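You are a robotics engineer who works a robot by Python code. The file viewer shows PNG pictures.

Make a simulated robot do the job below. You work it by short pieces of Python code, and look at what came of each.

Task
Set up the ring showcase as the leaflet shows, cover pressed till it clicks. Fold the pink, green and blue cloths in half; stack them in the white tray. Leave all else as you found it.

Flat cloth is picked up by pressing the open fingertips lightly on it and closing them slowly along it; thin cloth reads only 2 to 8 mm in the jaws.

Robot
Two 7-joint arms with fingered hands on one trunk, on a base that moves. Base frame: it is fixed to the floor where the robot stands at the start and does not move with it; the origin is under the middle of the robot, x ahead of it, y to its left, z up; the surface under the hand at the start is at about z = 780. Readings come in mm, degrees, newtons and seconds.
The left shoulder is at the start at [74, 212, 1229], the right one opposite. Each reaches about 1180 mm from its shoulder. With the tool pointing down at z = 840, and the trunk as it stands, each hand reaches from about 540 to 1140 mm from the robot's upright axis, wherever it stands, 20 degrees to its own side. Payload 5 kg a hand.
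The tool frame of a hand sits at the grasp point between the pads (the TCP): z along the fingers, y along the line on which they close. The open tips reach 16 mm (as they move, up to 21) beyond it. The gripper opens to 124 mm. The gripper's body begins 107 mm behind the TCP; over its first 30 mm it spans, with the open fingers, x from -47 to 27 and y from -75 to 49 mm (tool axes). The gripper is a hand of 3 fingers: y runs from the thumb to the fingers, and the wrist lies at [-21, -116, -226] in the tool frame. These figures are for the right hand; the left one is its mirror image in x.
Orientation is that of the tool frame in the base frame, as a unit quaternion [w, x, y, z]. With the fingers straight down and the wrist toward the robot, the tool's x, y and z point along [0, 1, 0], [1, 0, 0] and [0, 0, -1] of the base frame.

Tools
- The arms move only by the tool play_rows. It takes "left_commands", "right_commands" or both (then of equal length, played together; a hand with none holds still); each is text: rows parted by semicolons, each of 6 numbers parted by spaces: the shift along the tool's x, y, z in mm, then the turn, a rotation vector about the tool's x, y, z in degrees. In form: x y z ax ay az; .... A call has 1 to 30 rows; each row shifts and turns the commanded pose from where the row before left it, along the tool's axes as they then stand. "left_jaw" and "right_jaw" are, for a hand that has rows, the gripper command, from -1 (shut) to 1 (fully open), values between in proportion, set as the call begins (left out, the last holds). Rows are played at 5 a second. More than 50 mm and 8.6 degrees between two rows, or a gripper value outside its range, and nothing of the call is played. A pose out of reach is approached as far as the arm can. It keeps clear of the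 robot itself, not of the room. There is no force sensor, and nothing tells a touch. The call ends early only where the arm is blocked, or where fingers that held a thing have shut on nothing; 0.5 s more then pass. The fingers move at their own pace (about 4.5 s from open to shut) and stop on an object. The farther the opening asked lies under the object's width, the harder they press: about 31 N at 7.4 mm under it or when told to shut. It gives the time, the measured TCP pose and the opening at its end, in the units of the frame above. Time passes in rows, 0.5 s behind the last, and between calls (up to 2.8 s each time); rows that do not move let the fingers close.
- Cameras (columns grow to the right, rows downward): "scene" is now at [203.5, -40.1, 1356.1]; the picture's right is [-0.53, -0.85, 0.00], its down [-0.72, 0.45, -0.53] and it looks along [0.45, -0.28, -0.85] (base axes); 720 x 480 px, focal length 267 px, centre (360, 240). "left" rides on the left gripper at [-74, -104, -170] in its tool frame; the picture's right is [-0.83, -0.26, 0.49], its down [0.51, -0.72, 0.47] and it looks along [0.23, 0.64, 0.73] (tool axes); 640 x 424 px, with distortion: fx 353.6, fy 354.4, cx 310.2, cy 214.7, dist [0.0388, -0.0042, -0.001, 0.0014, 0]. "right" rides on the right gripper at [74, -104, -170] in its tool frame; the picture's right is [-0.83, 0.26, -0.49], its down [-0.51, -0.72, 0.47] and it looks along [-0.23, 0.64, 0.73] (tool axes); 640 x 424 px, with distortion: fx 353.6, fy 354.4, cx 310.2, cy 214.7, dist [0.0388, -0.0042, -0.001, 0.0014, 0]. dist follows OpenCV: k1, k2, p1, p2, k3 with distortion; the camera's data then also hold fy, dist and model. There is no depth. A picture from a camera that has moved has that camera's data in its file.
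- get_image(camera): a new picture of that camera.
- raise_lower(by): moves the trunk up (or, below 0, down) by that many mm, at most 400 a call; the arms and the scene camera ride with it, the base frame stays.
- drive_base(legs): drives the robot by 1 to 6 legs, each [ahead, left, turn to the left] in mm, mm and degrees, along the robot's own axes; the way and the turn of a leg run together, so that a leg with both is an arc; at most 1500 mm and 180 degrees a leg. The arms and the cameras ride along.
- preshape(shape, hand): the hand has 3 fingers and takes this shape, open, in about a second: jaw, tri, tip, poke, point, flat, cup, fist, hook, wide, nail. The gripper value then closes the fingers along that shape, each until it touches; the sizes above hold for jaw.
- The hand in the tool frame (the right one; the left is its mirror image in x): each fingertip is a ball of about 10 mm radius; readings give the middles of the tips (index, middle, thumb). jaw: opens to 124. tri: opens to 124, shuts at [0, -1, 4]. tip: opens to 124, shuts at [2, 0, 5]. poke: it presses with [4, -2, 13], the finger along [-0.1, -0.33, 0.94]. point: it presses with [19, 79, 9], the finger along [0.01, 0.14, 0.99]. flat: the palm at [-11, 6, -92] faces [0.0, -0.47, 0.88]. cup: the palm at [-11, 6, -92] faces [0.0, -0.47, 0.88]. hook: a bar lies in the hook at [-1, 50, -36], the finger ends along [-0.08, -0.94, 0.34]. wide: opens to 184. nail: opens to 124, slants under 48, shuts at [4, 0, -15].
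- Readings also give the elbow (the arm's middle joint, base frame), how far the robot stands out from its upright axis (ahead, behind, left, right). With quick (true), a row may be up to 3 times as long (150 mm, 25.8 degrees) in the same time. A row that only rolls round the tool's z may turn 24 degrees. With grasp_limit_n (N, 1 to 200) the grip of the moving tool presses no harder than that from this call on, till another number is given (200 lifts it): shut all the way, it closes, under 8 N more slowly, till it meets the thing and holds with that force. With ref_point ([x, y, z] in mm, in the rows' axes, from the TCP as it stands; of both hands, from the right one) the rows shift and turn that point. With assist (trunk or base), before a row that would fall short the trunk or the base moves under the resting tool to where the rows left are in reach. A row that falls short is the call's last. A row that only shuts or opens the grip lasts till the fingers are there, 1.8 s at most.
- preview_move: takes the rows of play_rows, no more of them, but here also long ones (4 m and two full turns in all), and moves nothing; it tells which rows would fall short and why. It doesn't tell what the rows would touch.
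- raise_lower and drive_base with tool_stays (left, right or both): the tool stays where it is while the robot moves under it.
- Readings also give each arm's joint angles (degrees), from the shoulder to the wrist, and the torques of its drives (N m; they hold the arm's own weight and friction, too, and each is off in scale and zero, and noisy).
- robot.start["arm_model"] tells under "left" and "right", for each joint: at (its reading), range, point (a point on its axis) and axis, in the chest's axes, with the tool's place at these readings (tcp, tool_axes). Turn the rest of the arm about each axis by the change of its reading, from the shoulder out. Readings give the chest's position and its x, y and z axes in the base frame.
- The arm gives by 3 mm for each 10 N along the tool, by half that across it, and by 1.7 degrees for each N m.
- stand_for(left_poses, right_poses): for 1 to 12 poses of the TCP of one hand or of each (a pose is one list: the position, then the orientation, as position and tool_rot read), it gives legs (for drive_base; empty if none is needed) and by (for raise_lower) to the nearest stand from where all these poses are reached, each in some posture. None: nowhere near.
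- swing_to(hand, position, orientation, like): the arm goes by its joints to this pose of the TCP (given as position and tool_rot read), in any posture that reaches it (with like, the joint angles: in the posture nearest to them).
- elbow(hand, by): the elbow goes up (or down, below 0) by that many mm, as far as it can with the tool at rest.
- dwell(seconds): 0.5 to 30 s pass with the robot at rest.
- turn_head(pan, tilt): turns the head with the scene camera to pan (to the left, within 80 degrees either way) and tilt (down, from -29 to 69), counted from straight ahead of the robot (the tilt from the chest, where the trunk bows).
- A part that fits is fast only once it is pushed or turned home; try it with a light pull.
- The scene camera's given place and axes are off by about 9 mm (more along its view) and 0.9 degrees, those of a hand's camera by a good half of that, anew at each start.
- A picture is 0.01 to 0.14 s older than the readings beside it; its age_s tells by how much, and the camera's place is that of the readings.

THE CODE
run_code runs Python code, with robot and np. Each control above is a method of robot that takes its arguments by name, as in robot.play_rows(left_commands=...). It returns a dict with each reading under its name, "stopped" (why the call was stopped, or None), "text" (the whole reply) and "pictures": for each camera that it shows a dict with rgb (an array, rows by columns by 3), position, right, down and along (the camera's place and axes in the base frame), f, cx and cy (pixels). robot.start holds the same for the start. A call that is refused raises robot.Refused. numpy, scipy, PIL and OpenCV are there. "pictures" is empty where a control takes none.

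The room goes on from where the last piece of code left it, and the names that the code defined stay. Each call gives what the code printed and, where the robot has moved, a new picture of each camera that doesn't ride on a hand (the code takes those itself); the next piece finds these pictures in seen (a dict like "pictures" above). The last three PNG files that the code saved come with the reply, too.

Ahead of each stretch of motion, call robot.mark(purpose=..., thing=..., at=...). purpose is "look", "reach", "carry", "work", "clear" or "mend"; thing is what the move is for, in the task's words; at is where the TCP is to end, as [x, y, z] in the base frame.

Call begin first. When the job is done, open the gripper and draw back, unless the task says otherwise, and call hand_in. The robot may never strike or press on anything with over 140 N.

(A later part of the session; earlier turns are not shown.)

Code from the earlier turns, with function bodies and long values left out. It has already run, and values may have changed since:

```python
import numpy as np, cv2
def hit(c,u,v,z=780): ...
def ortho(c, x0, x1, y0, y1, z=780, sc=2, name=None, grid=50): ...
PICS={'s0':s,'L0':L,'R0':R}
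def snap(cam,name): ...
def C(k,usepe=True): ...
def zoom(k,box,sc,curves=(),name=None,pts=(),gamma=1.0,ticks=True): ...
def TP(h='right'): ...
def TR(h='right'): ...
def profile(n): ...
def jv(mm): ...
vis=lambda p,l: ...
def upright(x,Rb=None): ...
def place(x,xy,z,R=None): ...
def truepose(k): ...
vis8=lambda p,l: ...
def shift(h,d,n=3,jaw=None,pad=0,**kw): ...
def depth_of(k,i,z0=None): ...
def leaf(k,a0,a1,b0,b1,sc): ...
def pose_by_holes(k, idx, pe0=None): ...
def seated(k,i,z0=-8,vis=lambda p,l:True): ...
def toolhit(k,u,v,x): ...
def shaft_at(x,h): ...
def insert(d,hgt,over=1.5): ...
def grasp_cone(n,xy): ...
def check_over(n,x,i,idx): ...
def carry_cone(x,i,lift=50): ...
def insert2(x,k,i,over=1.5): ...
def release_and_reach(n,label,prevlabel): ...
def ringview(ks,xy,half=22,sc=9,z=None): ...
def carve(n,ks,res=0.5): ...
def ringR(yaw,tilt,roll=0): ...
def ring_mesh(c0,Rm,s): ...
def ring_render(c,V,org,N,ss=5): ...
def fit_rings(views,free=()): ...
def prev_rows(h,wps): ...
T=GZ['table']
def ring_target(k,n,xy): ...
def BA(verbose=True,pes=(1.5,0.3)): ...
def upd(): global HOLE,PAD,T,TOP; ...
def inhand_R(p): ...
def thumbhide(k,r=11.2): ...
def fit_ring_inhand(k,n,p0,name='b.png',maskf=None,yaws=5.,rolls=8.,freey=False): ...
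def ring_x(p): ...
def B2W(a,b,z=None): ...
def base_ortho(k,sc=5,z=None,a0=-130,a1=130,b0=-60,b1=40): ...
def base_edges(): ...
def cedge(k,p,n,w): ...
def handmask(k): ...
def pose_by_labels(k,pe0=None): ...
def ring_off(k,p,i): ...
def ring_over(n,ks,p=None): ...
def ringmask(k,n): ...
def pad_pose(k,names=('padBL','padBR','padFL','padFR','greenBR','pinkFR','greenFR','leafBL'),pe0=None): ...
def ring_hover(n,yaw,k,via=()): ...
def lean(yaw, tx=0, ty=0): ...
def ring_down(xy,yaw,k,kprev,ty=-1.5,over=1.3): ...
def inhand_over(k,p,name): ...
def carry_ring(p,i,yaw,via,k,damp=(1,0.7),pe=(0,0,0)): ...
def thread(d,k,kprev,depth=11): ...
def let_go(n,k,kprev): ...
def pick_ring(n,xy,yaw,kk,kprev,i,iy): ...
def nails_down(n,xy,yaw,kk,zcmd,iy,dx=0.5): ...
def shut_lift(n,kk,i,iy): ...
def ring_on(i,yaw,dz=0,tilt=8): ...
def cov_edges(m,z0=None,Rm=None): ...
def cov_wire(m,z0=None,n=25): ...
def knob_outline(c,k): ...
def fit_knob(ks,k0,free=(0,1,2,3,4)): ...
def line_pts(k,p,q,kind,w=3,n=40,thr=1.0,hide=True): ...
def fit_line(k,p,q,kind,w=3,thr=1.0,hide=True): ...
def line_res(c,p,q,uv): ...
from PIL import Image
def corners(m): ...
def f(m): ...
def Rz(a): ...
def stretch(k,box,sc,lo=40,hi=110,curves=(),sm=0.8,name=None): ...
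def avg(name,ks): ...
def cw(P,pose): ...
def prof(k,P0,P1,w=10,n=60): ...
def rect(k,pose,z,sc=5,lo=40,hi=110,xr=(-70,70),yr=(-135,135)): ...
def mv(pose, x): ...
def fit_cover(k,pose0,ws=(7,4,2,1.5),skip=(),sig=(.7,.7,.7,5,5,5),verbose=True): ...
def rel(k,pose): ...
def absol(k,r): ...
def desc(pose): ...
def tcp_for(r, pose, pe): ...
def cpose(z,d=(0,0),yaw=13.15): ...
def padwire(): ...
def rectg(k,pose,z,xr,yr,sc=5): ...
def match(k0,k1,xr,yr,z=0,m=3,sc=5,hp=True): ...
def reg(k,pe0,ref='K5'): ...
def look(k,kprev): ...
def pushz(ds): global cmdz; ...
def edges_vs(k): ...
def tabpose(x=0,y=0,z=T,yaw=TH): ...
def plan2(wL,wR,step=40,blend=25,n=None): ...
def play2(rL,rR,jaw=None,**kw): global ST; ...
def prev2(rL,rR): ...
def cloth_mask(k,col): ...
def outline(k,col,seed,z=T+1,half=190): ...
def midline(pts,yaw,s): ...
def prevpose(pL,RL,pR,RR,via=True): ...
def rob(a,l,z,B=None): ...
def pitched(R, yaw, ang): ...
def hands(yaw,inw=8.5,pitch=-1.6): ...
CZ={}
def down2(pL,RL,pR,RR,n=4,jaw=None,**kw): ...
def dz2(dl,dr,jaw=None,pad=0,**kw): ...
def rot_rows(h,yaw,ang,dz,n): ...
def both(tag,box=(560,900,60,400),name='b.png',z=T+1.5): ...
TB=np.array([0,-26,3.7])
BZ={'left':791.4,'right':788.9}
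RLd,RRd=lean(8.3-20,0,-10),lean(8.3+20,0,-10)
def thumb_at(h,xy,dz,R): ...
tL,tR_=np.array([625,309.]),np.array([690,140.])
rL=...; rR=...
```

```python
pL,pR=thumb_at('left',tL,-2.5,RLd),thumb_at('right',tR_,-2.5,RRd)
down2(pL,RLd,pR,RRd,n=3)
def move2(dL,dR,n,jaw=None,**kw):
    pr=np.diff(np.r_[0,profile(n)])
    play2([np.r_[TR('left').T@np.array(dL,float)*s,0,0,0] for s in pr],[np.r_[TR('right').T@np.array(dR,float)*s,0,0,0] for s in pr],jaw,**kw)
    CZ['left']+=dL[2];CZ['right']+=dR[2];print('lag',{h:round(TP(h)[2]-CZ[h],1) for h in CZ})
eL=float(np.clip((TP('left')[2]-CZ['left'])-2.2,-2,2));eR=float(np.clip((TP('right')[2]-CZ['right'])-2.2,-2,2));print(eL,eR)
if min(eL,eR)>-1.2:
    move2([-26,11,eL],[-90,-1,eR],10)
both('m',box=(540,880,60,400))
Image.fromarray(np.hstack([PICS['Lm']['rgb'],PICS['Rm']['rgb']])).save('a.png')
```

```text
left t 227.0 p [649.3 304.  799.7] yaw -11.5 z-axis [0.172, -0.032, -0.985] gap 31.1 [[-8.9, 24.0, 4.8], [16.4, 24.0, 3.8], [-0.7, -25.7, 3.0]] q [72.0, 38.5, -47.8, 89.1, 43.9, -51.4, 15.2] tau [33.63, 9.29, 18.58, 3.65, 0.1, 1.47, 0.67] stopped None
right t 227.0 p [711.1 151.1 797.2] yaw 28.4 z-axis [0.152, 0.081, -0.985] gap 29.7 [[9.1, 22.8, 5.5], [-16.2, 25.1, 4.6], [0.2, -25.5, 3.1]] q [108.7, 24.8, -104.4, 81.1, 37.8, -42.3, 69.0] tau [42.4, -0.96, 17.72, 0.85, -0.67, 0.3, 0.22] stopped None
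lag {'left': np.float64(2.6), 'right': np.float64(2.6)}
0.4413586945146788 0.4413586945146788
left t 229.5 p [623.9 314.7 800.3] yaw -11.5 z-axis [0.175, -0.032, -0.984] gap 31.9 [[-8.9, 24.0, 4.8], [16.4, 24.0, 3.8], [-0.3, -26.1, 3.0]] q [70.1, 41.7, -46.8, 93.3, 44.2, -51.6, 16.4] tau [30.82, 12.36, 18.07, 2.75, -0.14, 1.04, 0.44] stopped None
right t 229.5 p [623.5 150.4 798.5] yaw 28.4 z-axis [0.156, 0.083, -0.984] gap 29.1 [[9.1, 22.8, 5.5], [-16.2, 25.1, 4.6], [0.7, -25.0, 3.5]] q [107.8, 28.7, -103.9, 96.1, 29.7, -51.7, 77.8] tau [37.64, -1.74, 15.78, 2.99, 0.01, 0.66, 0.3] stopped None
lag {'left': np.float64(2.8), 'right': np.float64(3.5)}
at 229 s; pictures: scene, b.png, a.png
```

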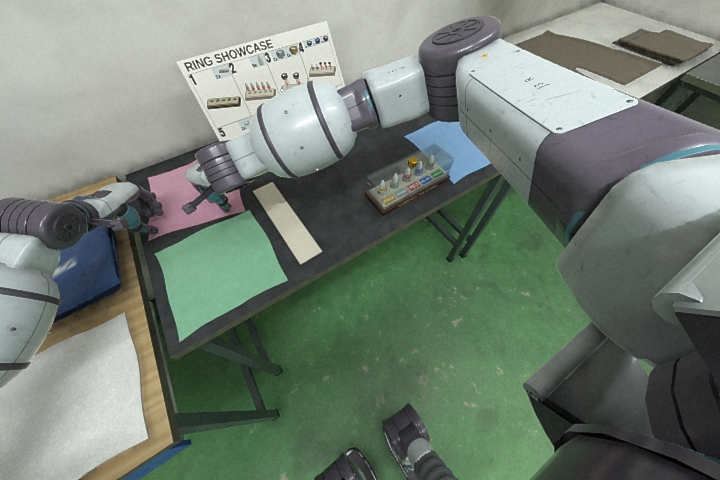

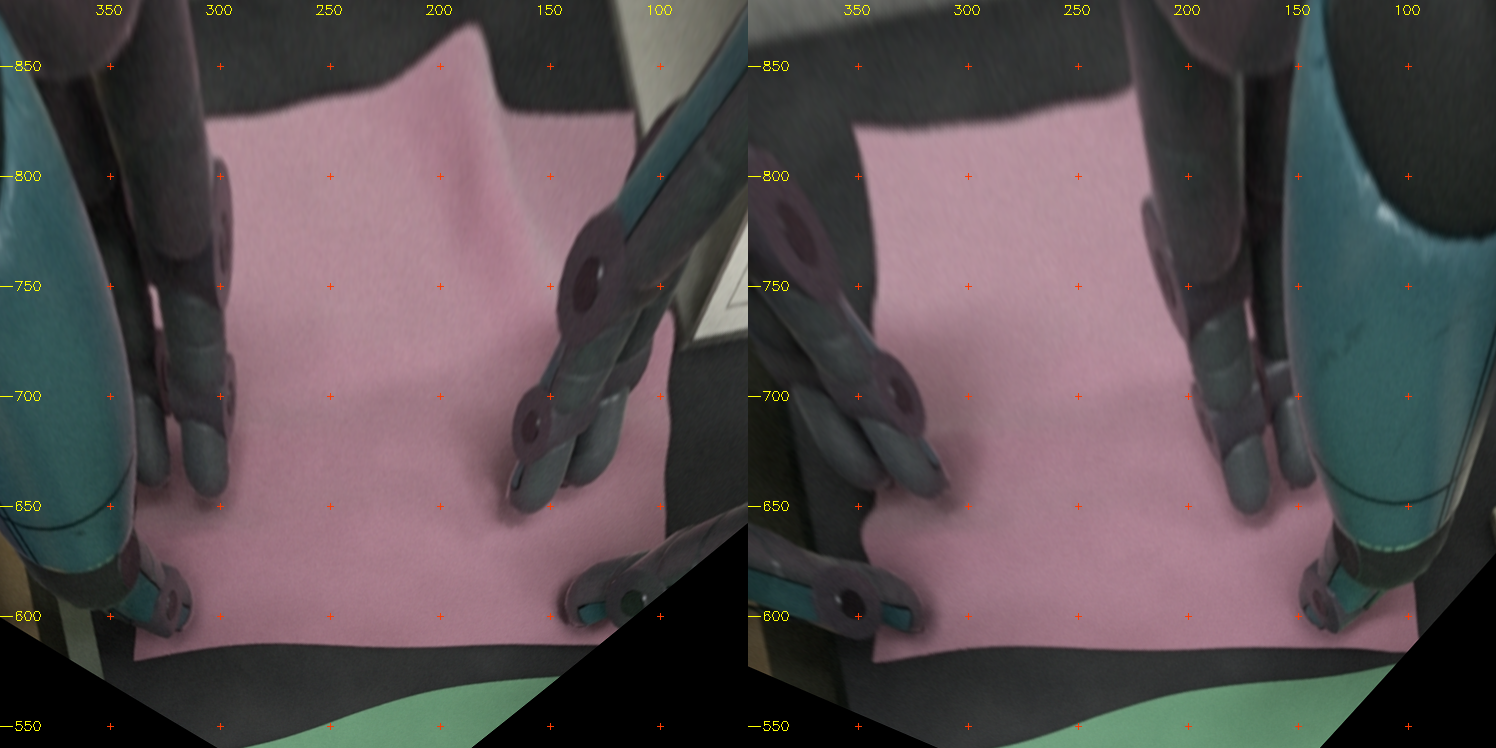

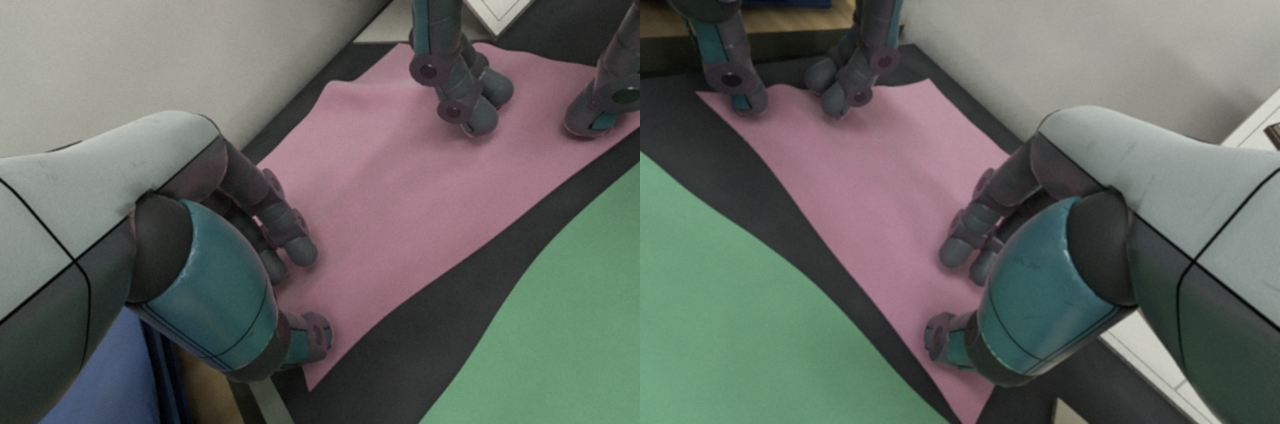

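```python
def hands2(yaw,inw=12,pl=0.1,pr=-.25): return lean(yaw-inw,0,pl),lean(yaw+inw,0,pr)
RL,RR=hands2(2.0)
ml=np.array([[702.,308],[707.5,130]])
robot.mark(purpose='reach',thing='pink cloth (middle line, both hands)',at=np.r_[ml[1],792].tolist())
cL,cR=TP('left')[2]-CZ['left'],TP('right')[2]-CZ['right']
wL=[(TP('left')+[2,0,20+cL],TR('left')),(np.r_[ml[0],818+cL],RL),(np.r_[ml[0],803+cL],RL)]
wR=[(TP('right')+[2,0,20+cR],TR('right')),(np.r_[ml[1],816+cR],RR),(np.r_[ml[1],801+cR],RR)]
play2(*plan2(wL,wR,step=22,blend=12),jaw=58)
both('n',box=(540,880,60,400))
Image.fromarray(np.hstack([PICS['Ln']['rgb'],PICS['Rn']['rgb']])).save('a.png')
```

```text
left t 232.2 p [701.6 308.6 803.5] yaw -10.0 z-axis [-0.006, -0.002, -1.0] gap 59.1 [[-9.4, 37.6, 5.4], [15.9, 39.0, 4.2], [0.1, -39.7, 2.8]] q [81.8, 30.9, -50.9, 73.9, 49.7, -60.7, 9.9] tau [41.13, 6.61, 19.1, 6.38, 0.06, 1.95, 0.75] stopped None
right t 232.2 p [706.  129.6 801.2] yaw 13.6 z-axis [-0.002, 0.001, -1.0] gap 58.5 [[9.1, 38.0, 5.0], [-15.6, 39.4, 4.9], [-0.2, -41.7, 3.3]] q [110.1, 22.8, -102.8, 78.9, 49.1, -56.0, 72.0] tau [46.77, 0.02, 20.57, 0.84, -1.21, 0.5, 0.4] stopped None
at 232 s; pictures: scene, b.png, a.png
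```

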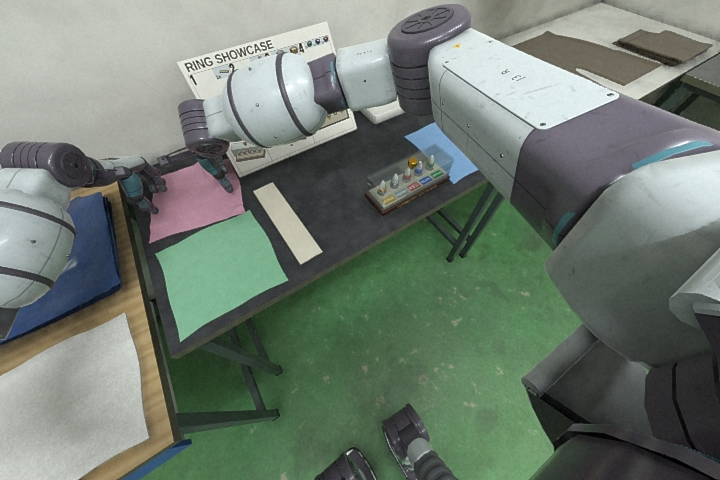

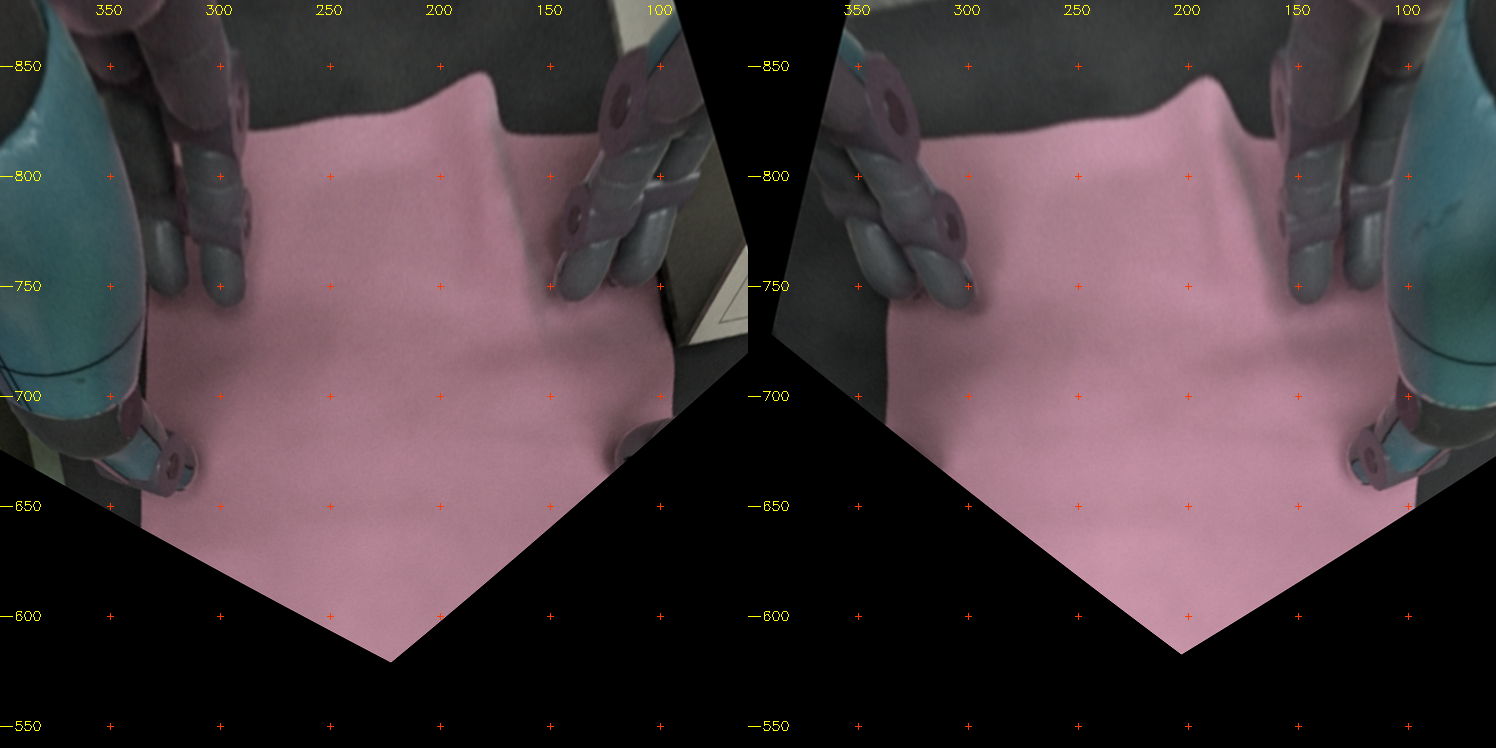

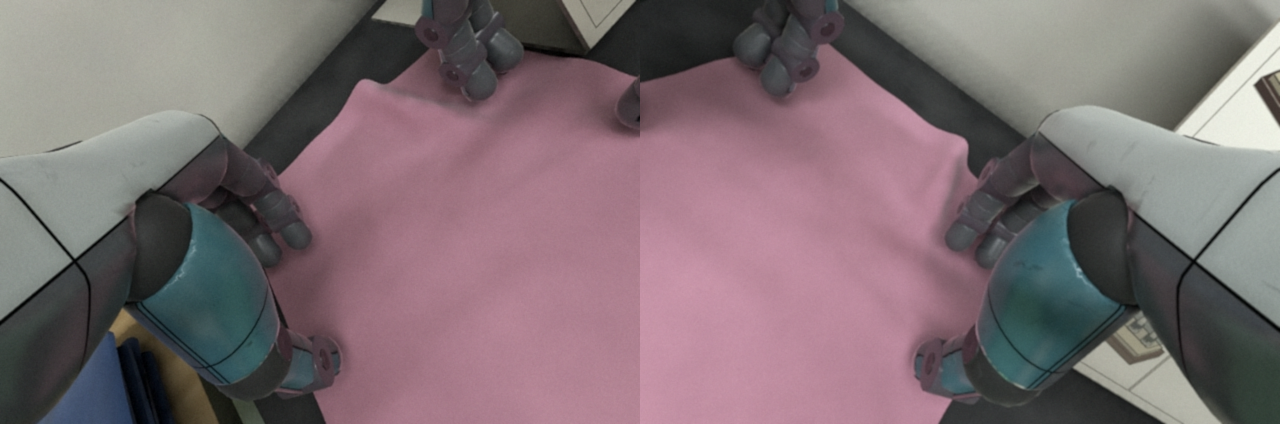

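```python
for j in range(3): snap('scene','s13_%d'%j)
avg('s13',['s13_%d'%j for j in range(3)])
Image.fromarray(np.hstack([ortho(C('s13'),540,880,60,400,z=T+1.5,sc=2.2),ortho(C('s10'),540,880,60,400,z=T+1.5,sc=2.2)])).save('a.png')
```

```text
at 232 s; pictures: a.png
```

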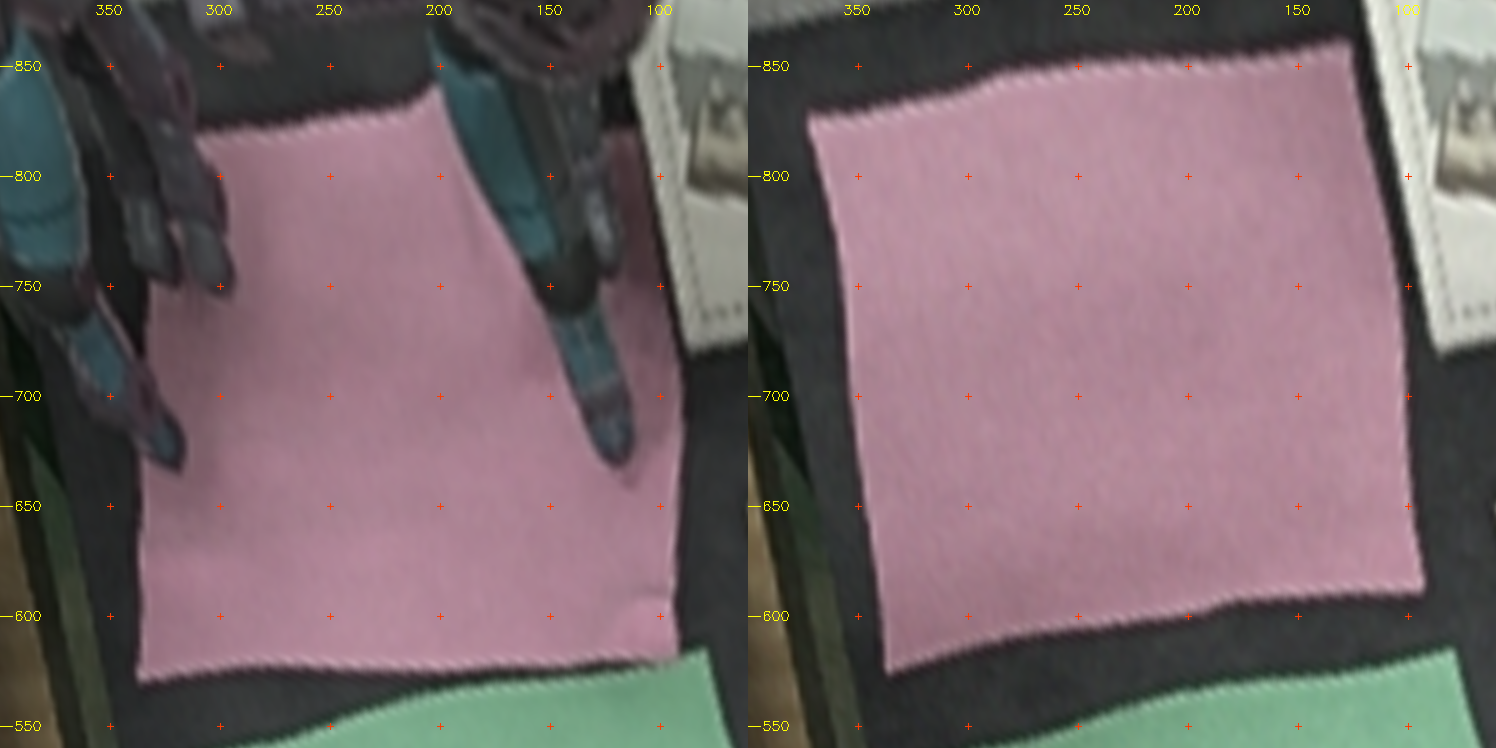

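```python
ml=np.array([[697.5,305.5],[700.,129]])
RL,RR=hands2(2.0,12,.15,-.2)
rL,rR=plan2([(np.r_[ml[0],799.5],RL),(np.r_[ml[0],794.0],RL)],[(np.r_[ml[1],797.2],RR),(np.r_[ml[1],791.7],RR)],n=4,blend=2)
play2(rL,rR);CZ.update(left=794.0,right=791.7);print('lag',{h:round(TP(h)[2]-CZ[h],1) for h in CZ})
both('o',box=(540,880,60,400));snap('scene','s14')
```

```text
left t 233.5 p [697.5 305.2 794.7] yaw -10.0 z-axis [-0.003, -0.003, -1.0] gap 59.4 [[-9.4, 37.6, 5.4], [15.9, 39.0, 4.2], [0.1, -39.7, 2.8]] q [80.9, 30.9, -50.9, 74.4, 49.0, -60.1, 10.3] tau [38.47, 5.71, 18.58, 4.7, 0.03, 1.35, 0.61] stopped None
right t 233.5 p [699.3 128.8 792.8] yaw 14.2 z-axis [0.004, -0.001, -1.0] gap 58.8 [[9.1, 38.0, 5.0], [-15.6, 39.4, 4.9], [-0.2, -41.7, 3.3]] q [109.4, 23.0, -103.0, 79.9, 47.5, -56.0, 72.8] tau [45.64, -1.05, 19.32, 0.8, -0.87, 0.32, 0.23] stopped None
lag {'left': np.float64(0.7), 'right': np.float64(1.1)}
at 233 s; pictures: scene, b.png
```

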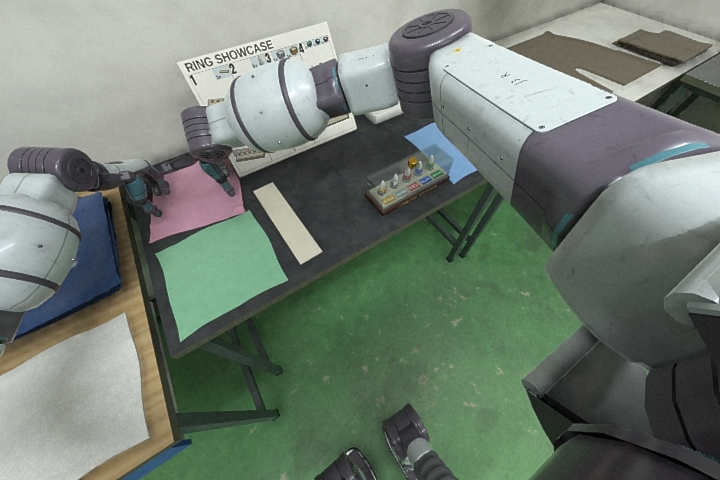

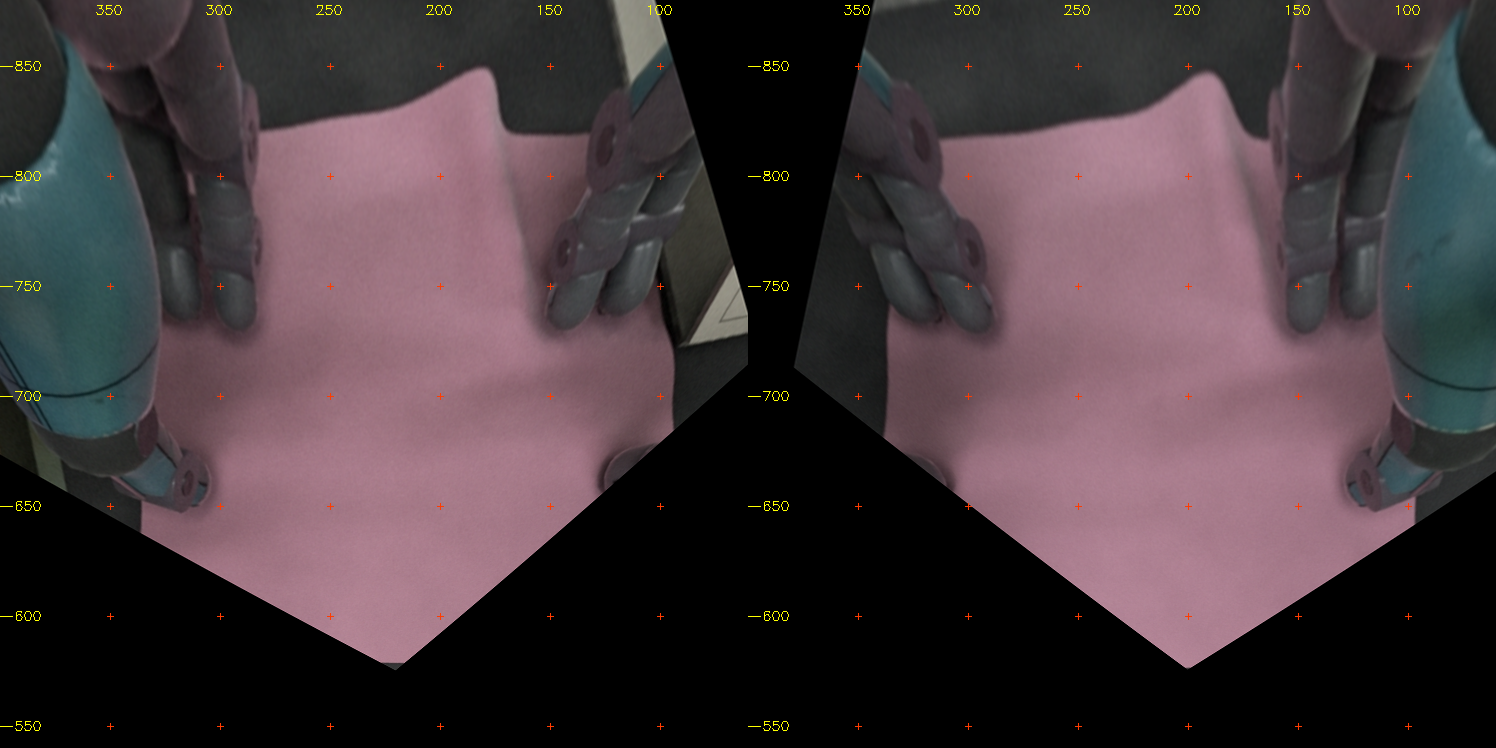

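```python
robot.mark(purpose='work',thing='fold the pink cloth in half (pinch its middle line and lift)',at=np.r_[ml[1],925].tolist())
dz2([-.6],[-.3],jaw=40,pad=1,grasp_limit_n=7)
both('p',box=(540,880,60,400));snap('scene','s15')
Image.fromarray(np.hstack([ortho(C('s14'),540,880,60,400,z=T+1.5,sc=2.2),ortho(C('s15'),540,880,60,400,z=T+1.5,sc=2.2)])).save('a.png')
```

```text
left t 235.3 p [697.1 304.9 794.3] yaw -10.3 z-axis [-0.001, 0.004, -1.0] gap 35.3 [[-7.6, 26.2, 4.0], [14.6, 25.7, 4.5], [0.1, -24.7, 2.8]] q [80.9, 31.0, -51.1, 74.6, 48.9, -60.1, 10.0] tau [39.43, 5.61, 19.93, 5.2, 0.06, 1.3, 0.59] stopped None
right t 235.3 p [699.7 128.8 792.6] yaw 14.1 z-axis [0.004, -0.001, -1.0] gap 32.2 [[9.2, 22.5, 3.7], [-16.0, 25.2, 5.5], [-0.6, -28.0, 2.4]] q [109.4, 23.0, -103.0, 79.9, 47.4, -55.9, 72.8] tau [44.63, -0.87, 19.15, 0.85, -0.92, 0.39, 0.21] stopped None
lag {'left': np.float64(0.9), 'right': np.float64(1.2)}
at 236 s; pictures: scene, b.png, a.png
```

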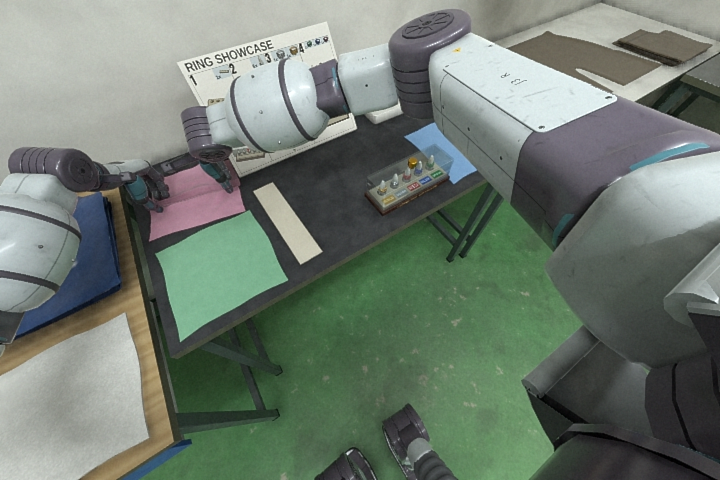

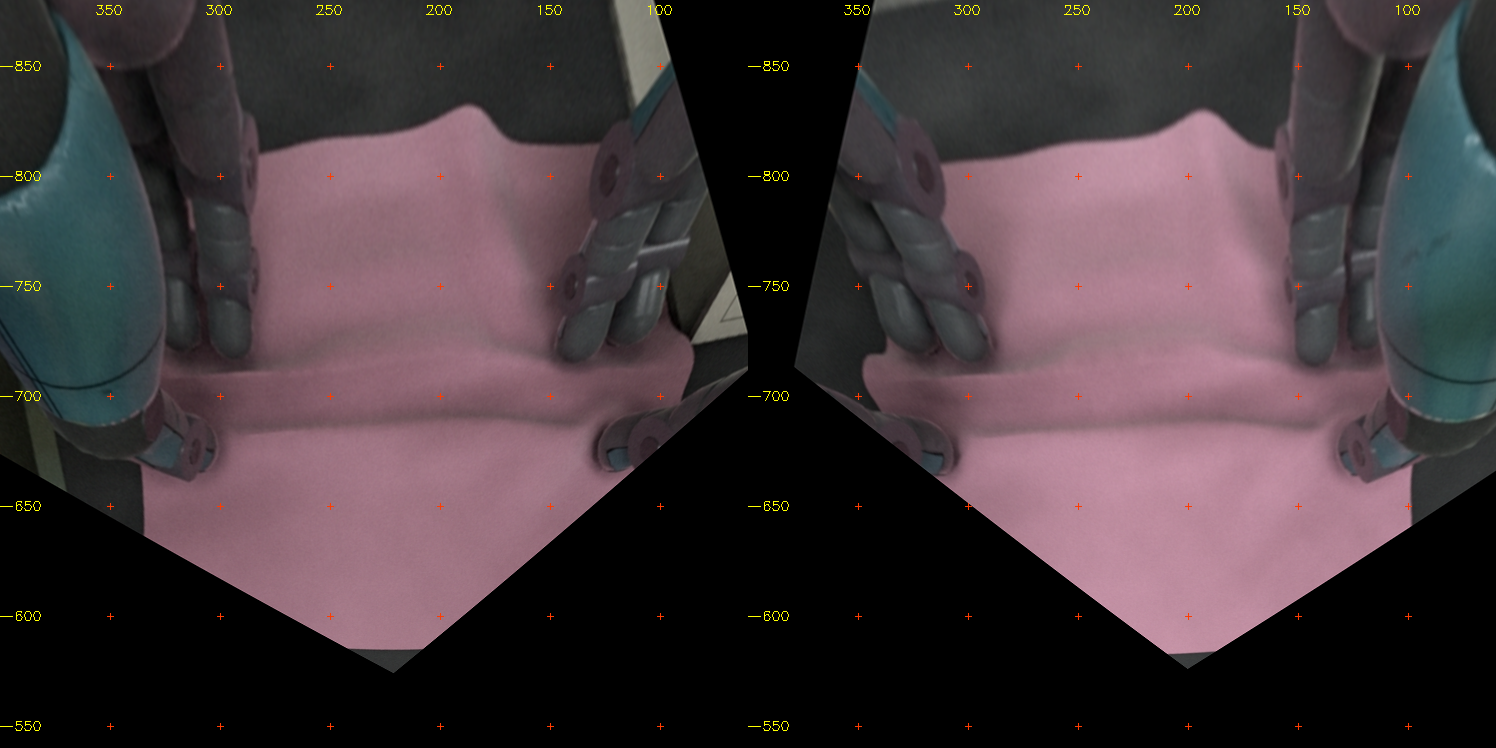

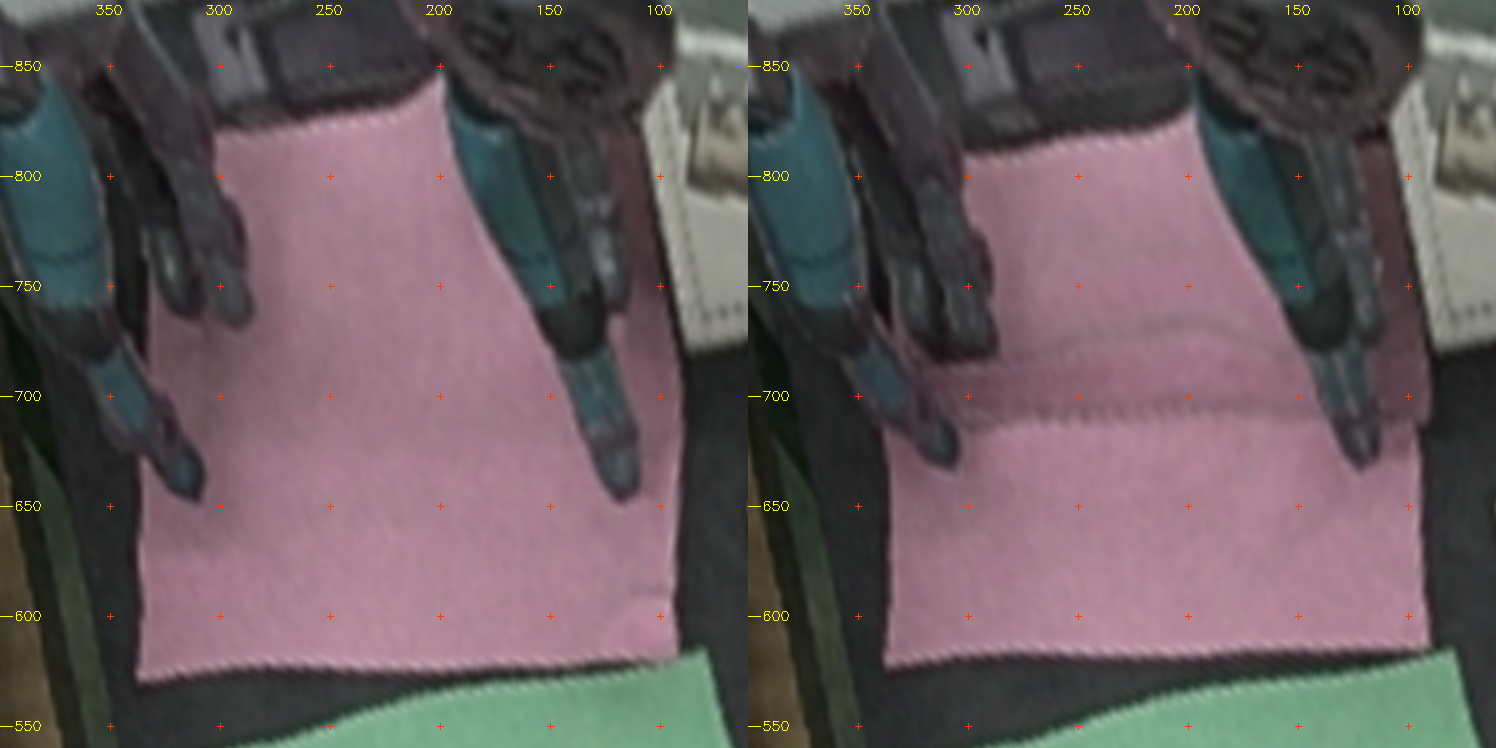

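```python
dz2([],[],jaw=0,pad=1)
both('q',box=(540,880,60,400))
Image.fromarray(np.hstack([PICS['Lq']['rgb'],PICS['Rq']['rgb']])).save('a.png')
```

```text
left t 236.2 p [696.1 305.1 794.2] yaw -10.3 z-axis [-0.002, 0.006, -1.0] gap 27.7 [[-8.3, 20.0, 4.0], [15.1, 20.0, 3.9], [0.1, -20.4, 2.9]] q [80.9, 31.0, -51.1, 74.6, 49.0, -60.2, 10.0] tau [40.68, 5.1, 18.48, 3.37, 0.01, 1.64, 0.56] stopped None
right t 236.2 p [699.2 129.1 792.1] yaw 14.2 z-axis [0.004, -0.001, -1.0] gap 24.4 [[8.6, 17.0, 4.4], [-15.5, 19.1, 4.4], [1.6, -20.2, 2.4]] q [109.4, 23.0, -103.0, 79.9, 47.4, -55.9, 72.8] tau [45.63, -0.29, 19.88, 1.11, -1.1, 0.47, 0.36] stopped None
lag {'left': np.float64(0.8), 'right': np.float64(0.7)}
at 236 s; pictures: scene, b.png, a.png
```

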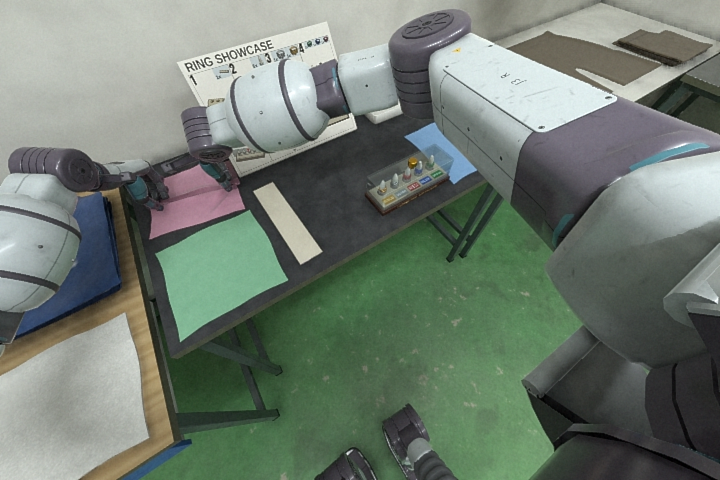

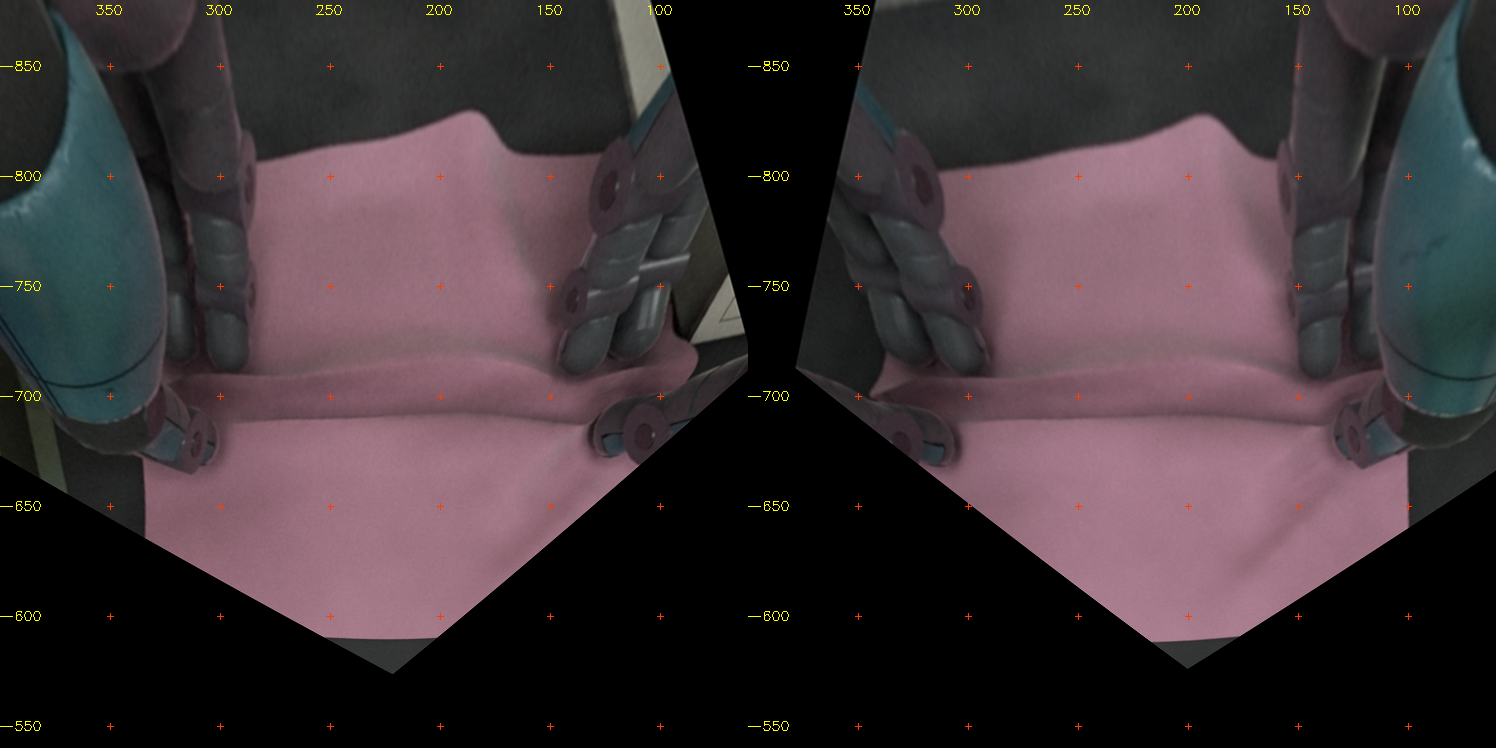

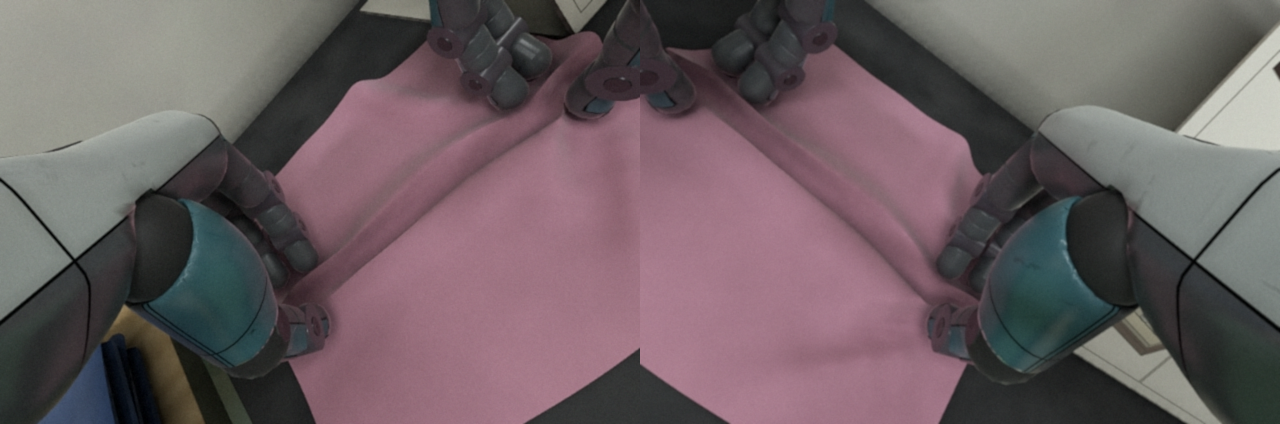

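```python
dz2([],[],pad=5)
both('r',box=(540,880,60,400))
Image.fromarray(np.hstack([PICS['Lr']['rgb'],PICS['Rr']['rgb']])).save('a.png')
```

```text
left t 239.3 p [696.7 304.8 794.6] yaw -10.4 z-axis [0.001, 0.006, -1.0] gap 5.6 [[-7.5, 8.9, 2.3], [15.4, 8.4, 4.4], [-0.8, -8.1, 1.1]] q [80.9, 31.0, -51.1, 74.6, 48.9, -60.1, 9.9] tau [38.76, 7.2, 18.33, 4.37, -0.19, 1.31, 0.5] stopped None
right t 239.3 p [699.3 128.9 792.7] yaw 14.2 z-axis [0.004, -0.001, -1.0] gap 5.6 [[8.9, 6.2, 4.4], [-15.9, 7.7, 3.9], [1.3, -11.1, 2.3]] q [109.4, 23.0, -103.0, 79.9, 47.4, -56.0, 72.9] tau [44.78, -0.43, 18.55, 0.55, -0.98, 0.26, 0.26] stopped None
lag {'left': np.float64(1.2), 'right': np.float64(1.3)}
at 239 s; pictures: scene, b.png, a.png
```

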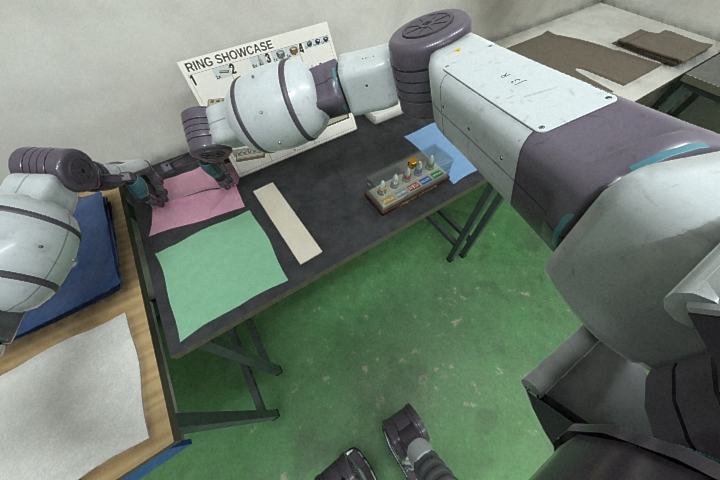

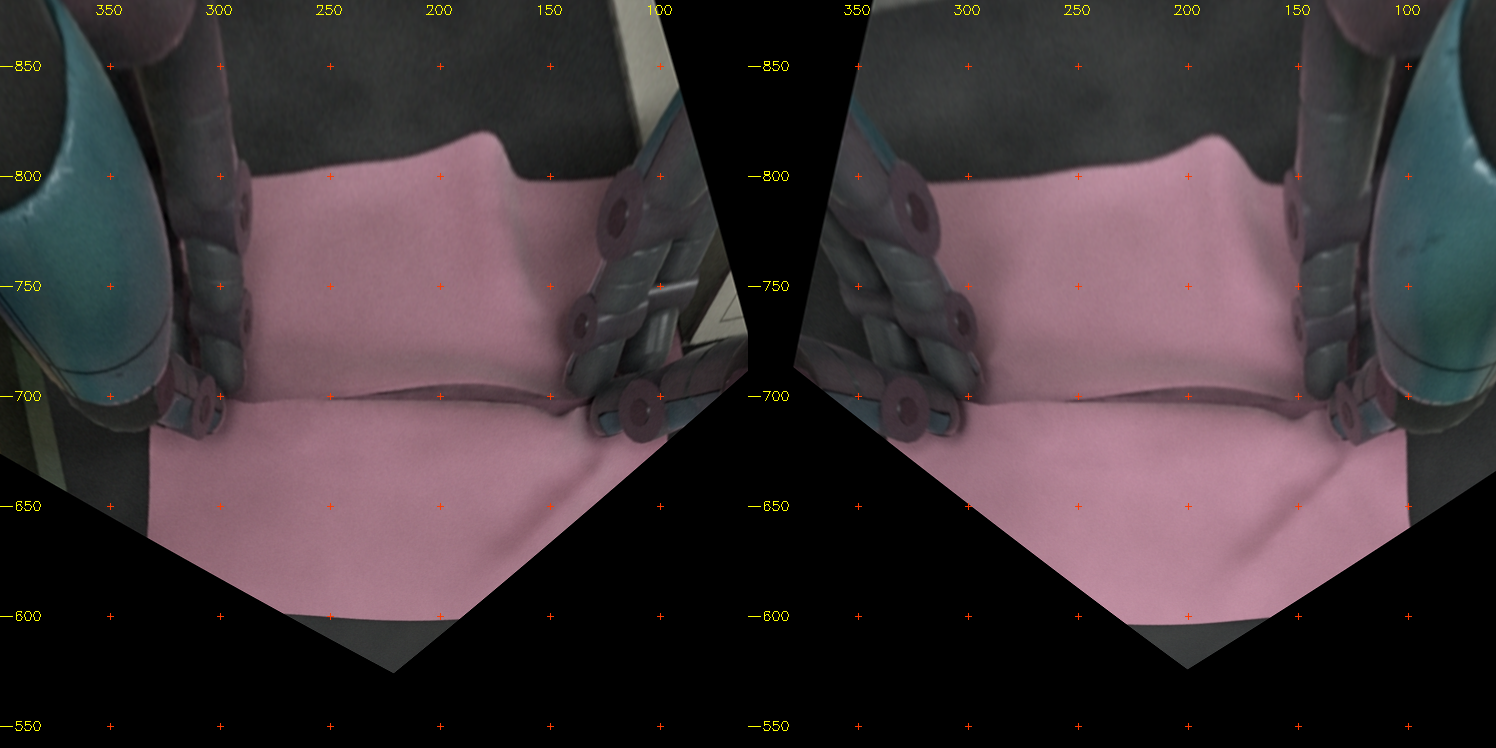

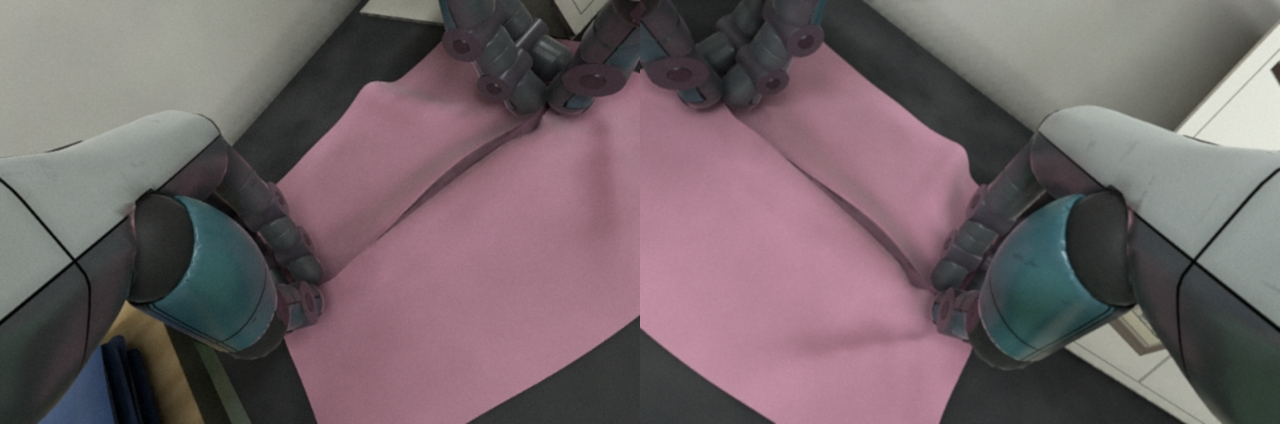

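```python
Image.fromarray(np.hstack([zoom('Lr',(480,0,640,150),5,gamma=.7),zoom('Rr',(0,0,160,150),5,gamma=.7)])).save('c.png')
dz2([3,6,9,9,6],[3,6,9,9,6])
both('s',box=(540,880,60,400))
Image.fromarray(np.hstack([PICS['Ls']['rgb'],PICS['Rs']['rgb']])).save('a.png')
```

```text
left t 240.8 p [698.1 305.9 826.6] yaw -10.4 z-axis [-0.001, 0.004, -1.0] gap 0.0 [[-9.8, 6.5, 5.6], [15.4, 4.0, 3.7], [-0.2, -7.5, 3.7]] q [82.7, 31.5, -50.3, 76.4, 49.6, -63.0, 10.5] tau [41.89, 5.11, 20.78, 2.95, 0.25, 1.62, 0.5] stopped stopped in row 5 (left hand): the held thing left the tool; the commanded pose is now the measured one
right t 240.8 p [699.4 128.7 824.4] yaw 14.2 z-axis [0.004, -0.001, -1.0] gap 0.0 [[9.5, 7.3, 5.5], [-15.7, 5.5, 4.9], [-0.3, -9.5, 4.4]] q [112.0, 23.8, -102.6, 81.9, 49.5, -57.7, 72.2] tau [46.37, -1.1, 20.85, 0.52, -1.03, 0.58, 0.28] stopped stopped in row 5 (left hand): the held thing left the tool; the commanded pose is now the measured one
time: 240.8
left_position: [698.1, 305.9, 826.6]
left_tool_rot: [-0.002, 0.768, 0.64, 0.001]
left_finger_gap: 0.0
left_shape: jaw
left_fingertips: [[-9.8, 6.5, 5.6], [15.4, 4.0, 3.7], [-0.2, -7.5, 3.7]]
left_joint angles: [82.7, 31.5, -50.3, 76.4, 49.6, -63.0, 10.5]
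left_joint torques: [41.89, 5.11, 20.78, 2.95, 0.25, 1.62, 0.5]
left_elbow: [165.2, 467.1, 1001.0]
right_position: [699.4, 128.7, 824.4]
right_tool_rot: [0.002, 0.614, 0.789, 0.001]
right_finger_gap: 0.0
right_shape: jaw
right_fingertips: [[9.5, 7.3, 5.5], [-15.7, 5.5, 4.9], [-0.3, -9.5, 4.4]]
right_joint angles: [112.0, 23.8, -102.6, 81.9, 49.5, -57.7, 72.2]
right_joint torques: [46.37, -1.1, 20.85, 0.52, -1.03, 0.58, 0.28]
right_elbow: [416.9, -309.0, 1171.0]
left joints allow a turn about the tool's z of: [80.0, -80.0]
right joints allow a turn about the tool's z of: [120.0, -120.0]
trunk travel left (down, up): [-422.0, 142.0]
robot x, y, heading: [-167.9, -51.4, 11.6]
stands out: [990.0, 260.0, 540.0, 460.0]
chest position: [-113.9, -37.4, 1236.3]
chest axes: [[0.8636, 0.1771, -0.472], [-0.2008, 0.9796, 0.0], [0.4624, 0.0948, 0.8816]]
head pan, tilt: [-32.0, 58.0]
stopped in row 5 (left hand): the held thing left the tool; the commanded pose is now the measured one
lag {'left': np.float64(0.2), 'right': np.float64(-0.0)}
at 241 s; pictures: scene, c.png, b.png, a.png
```

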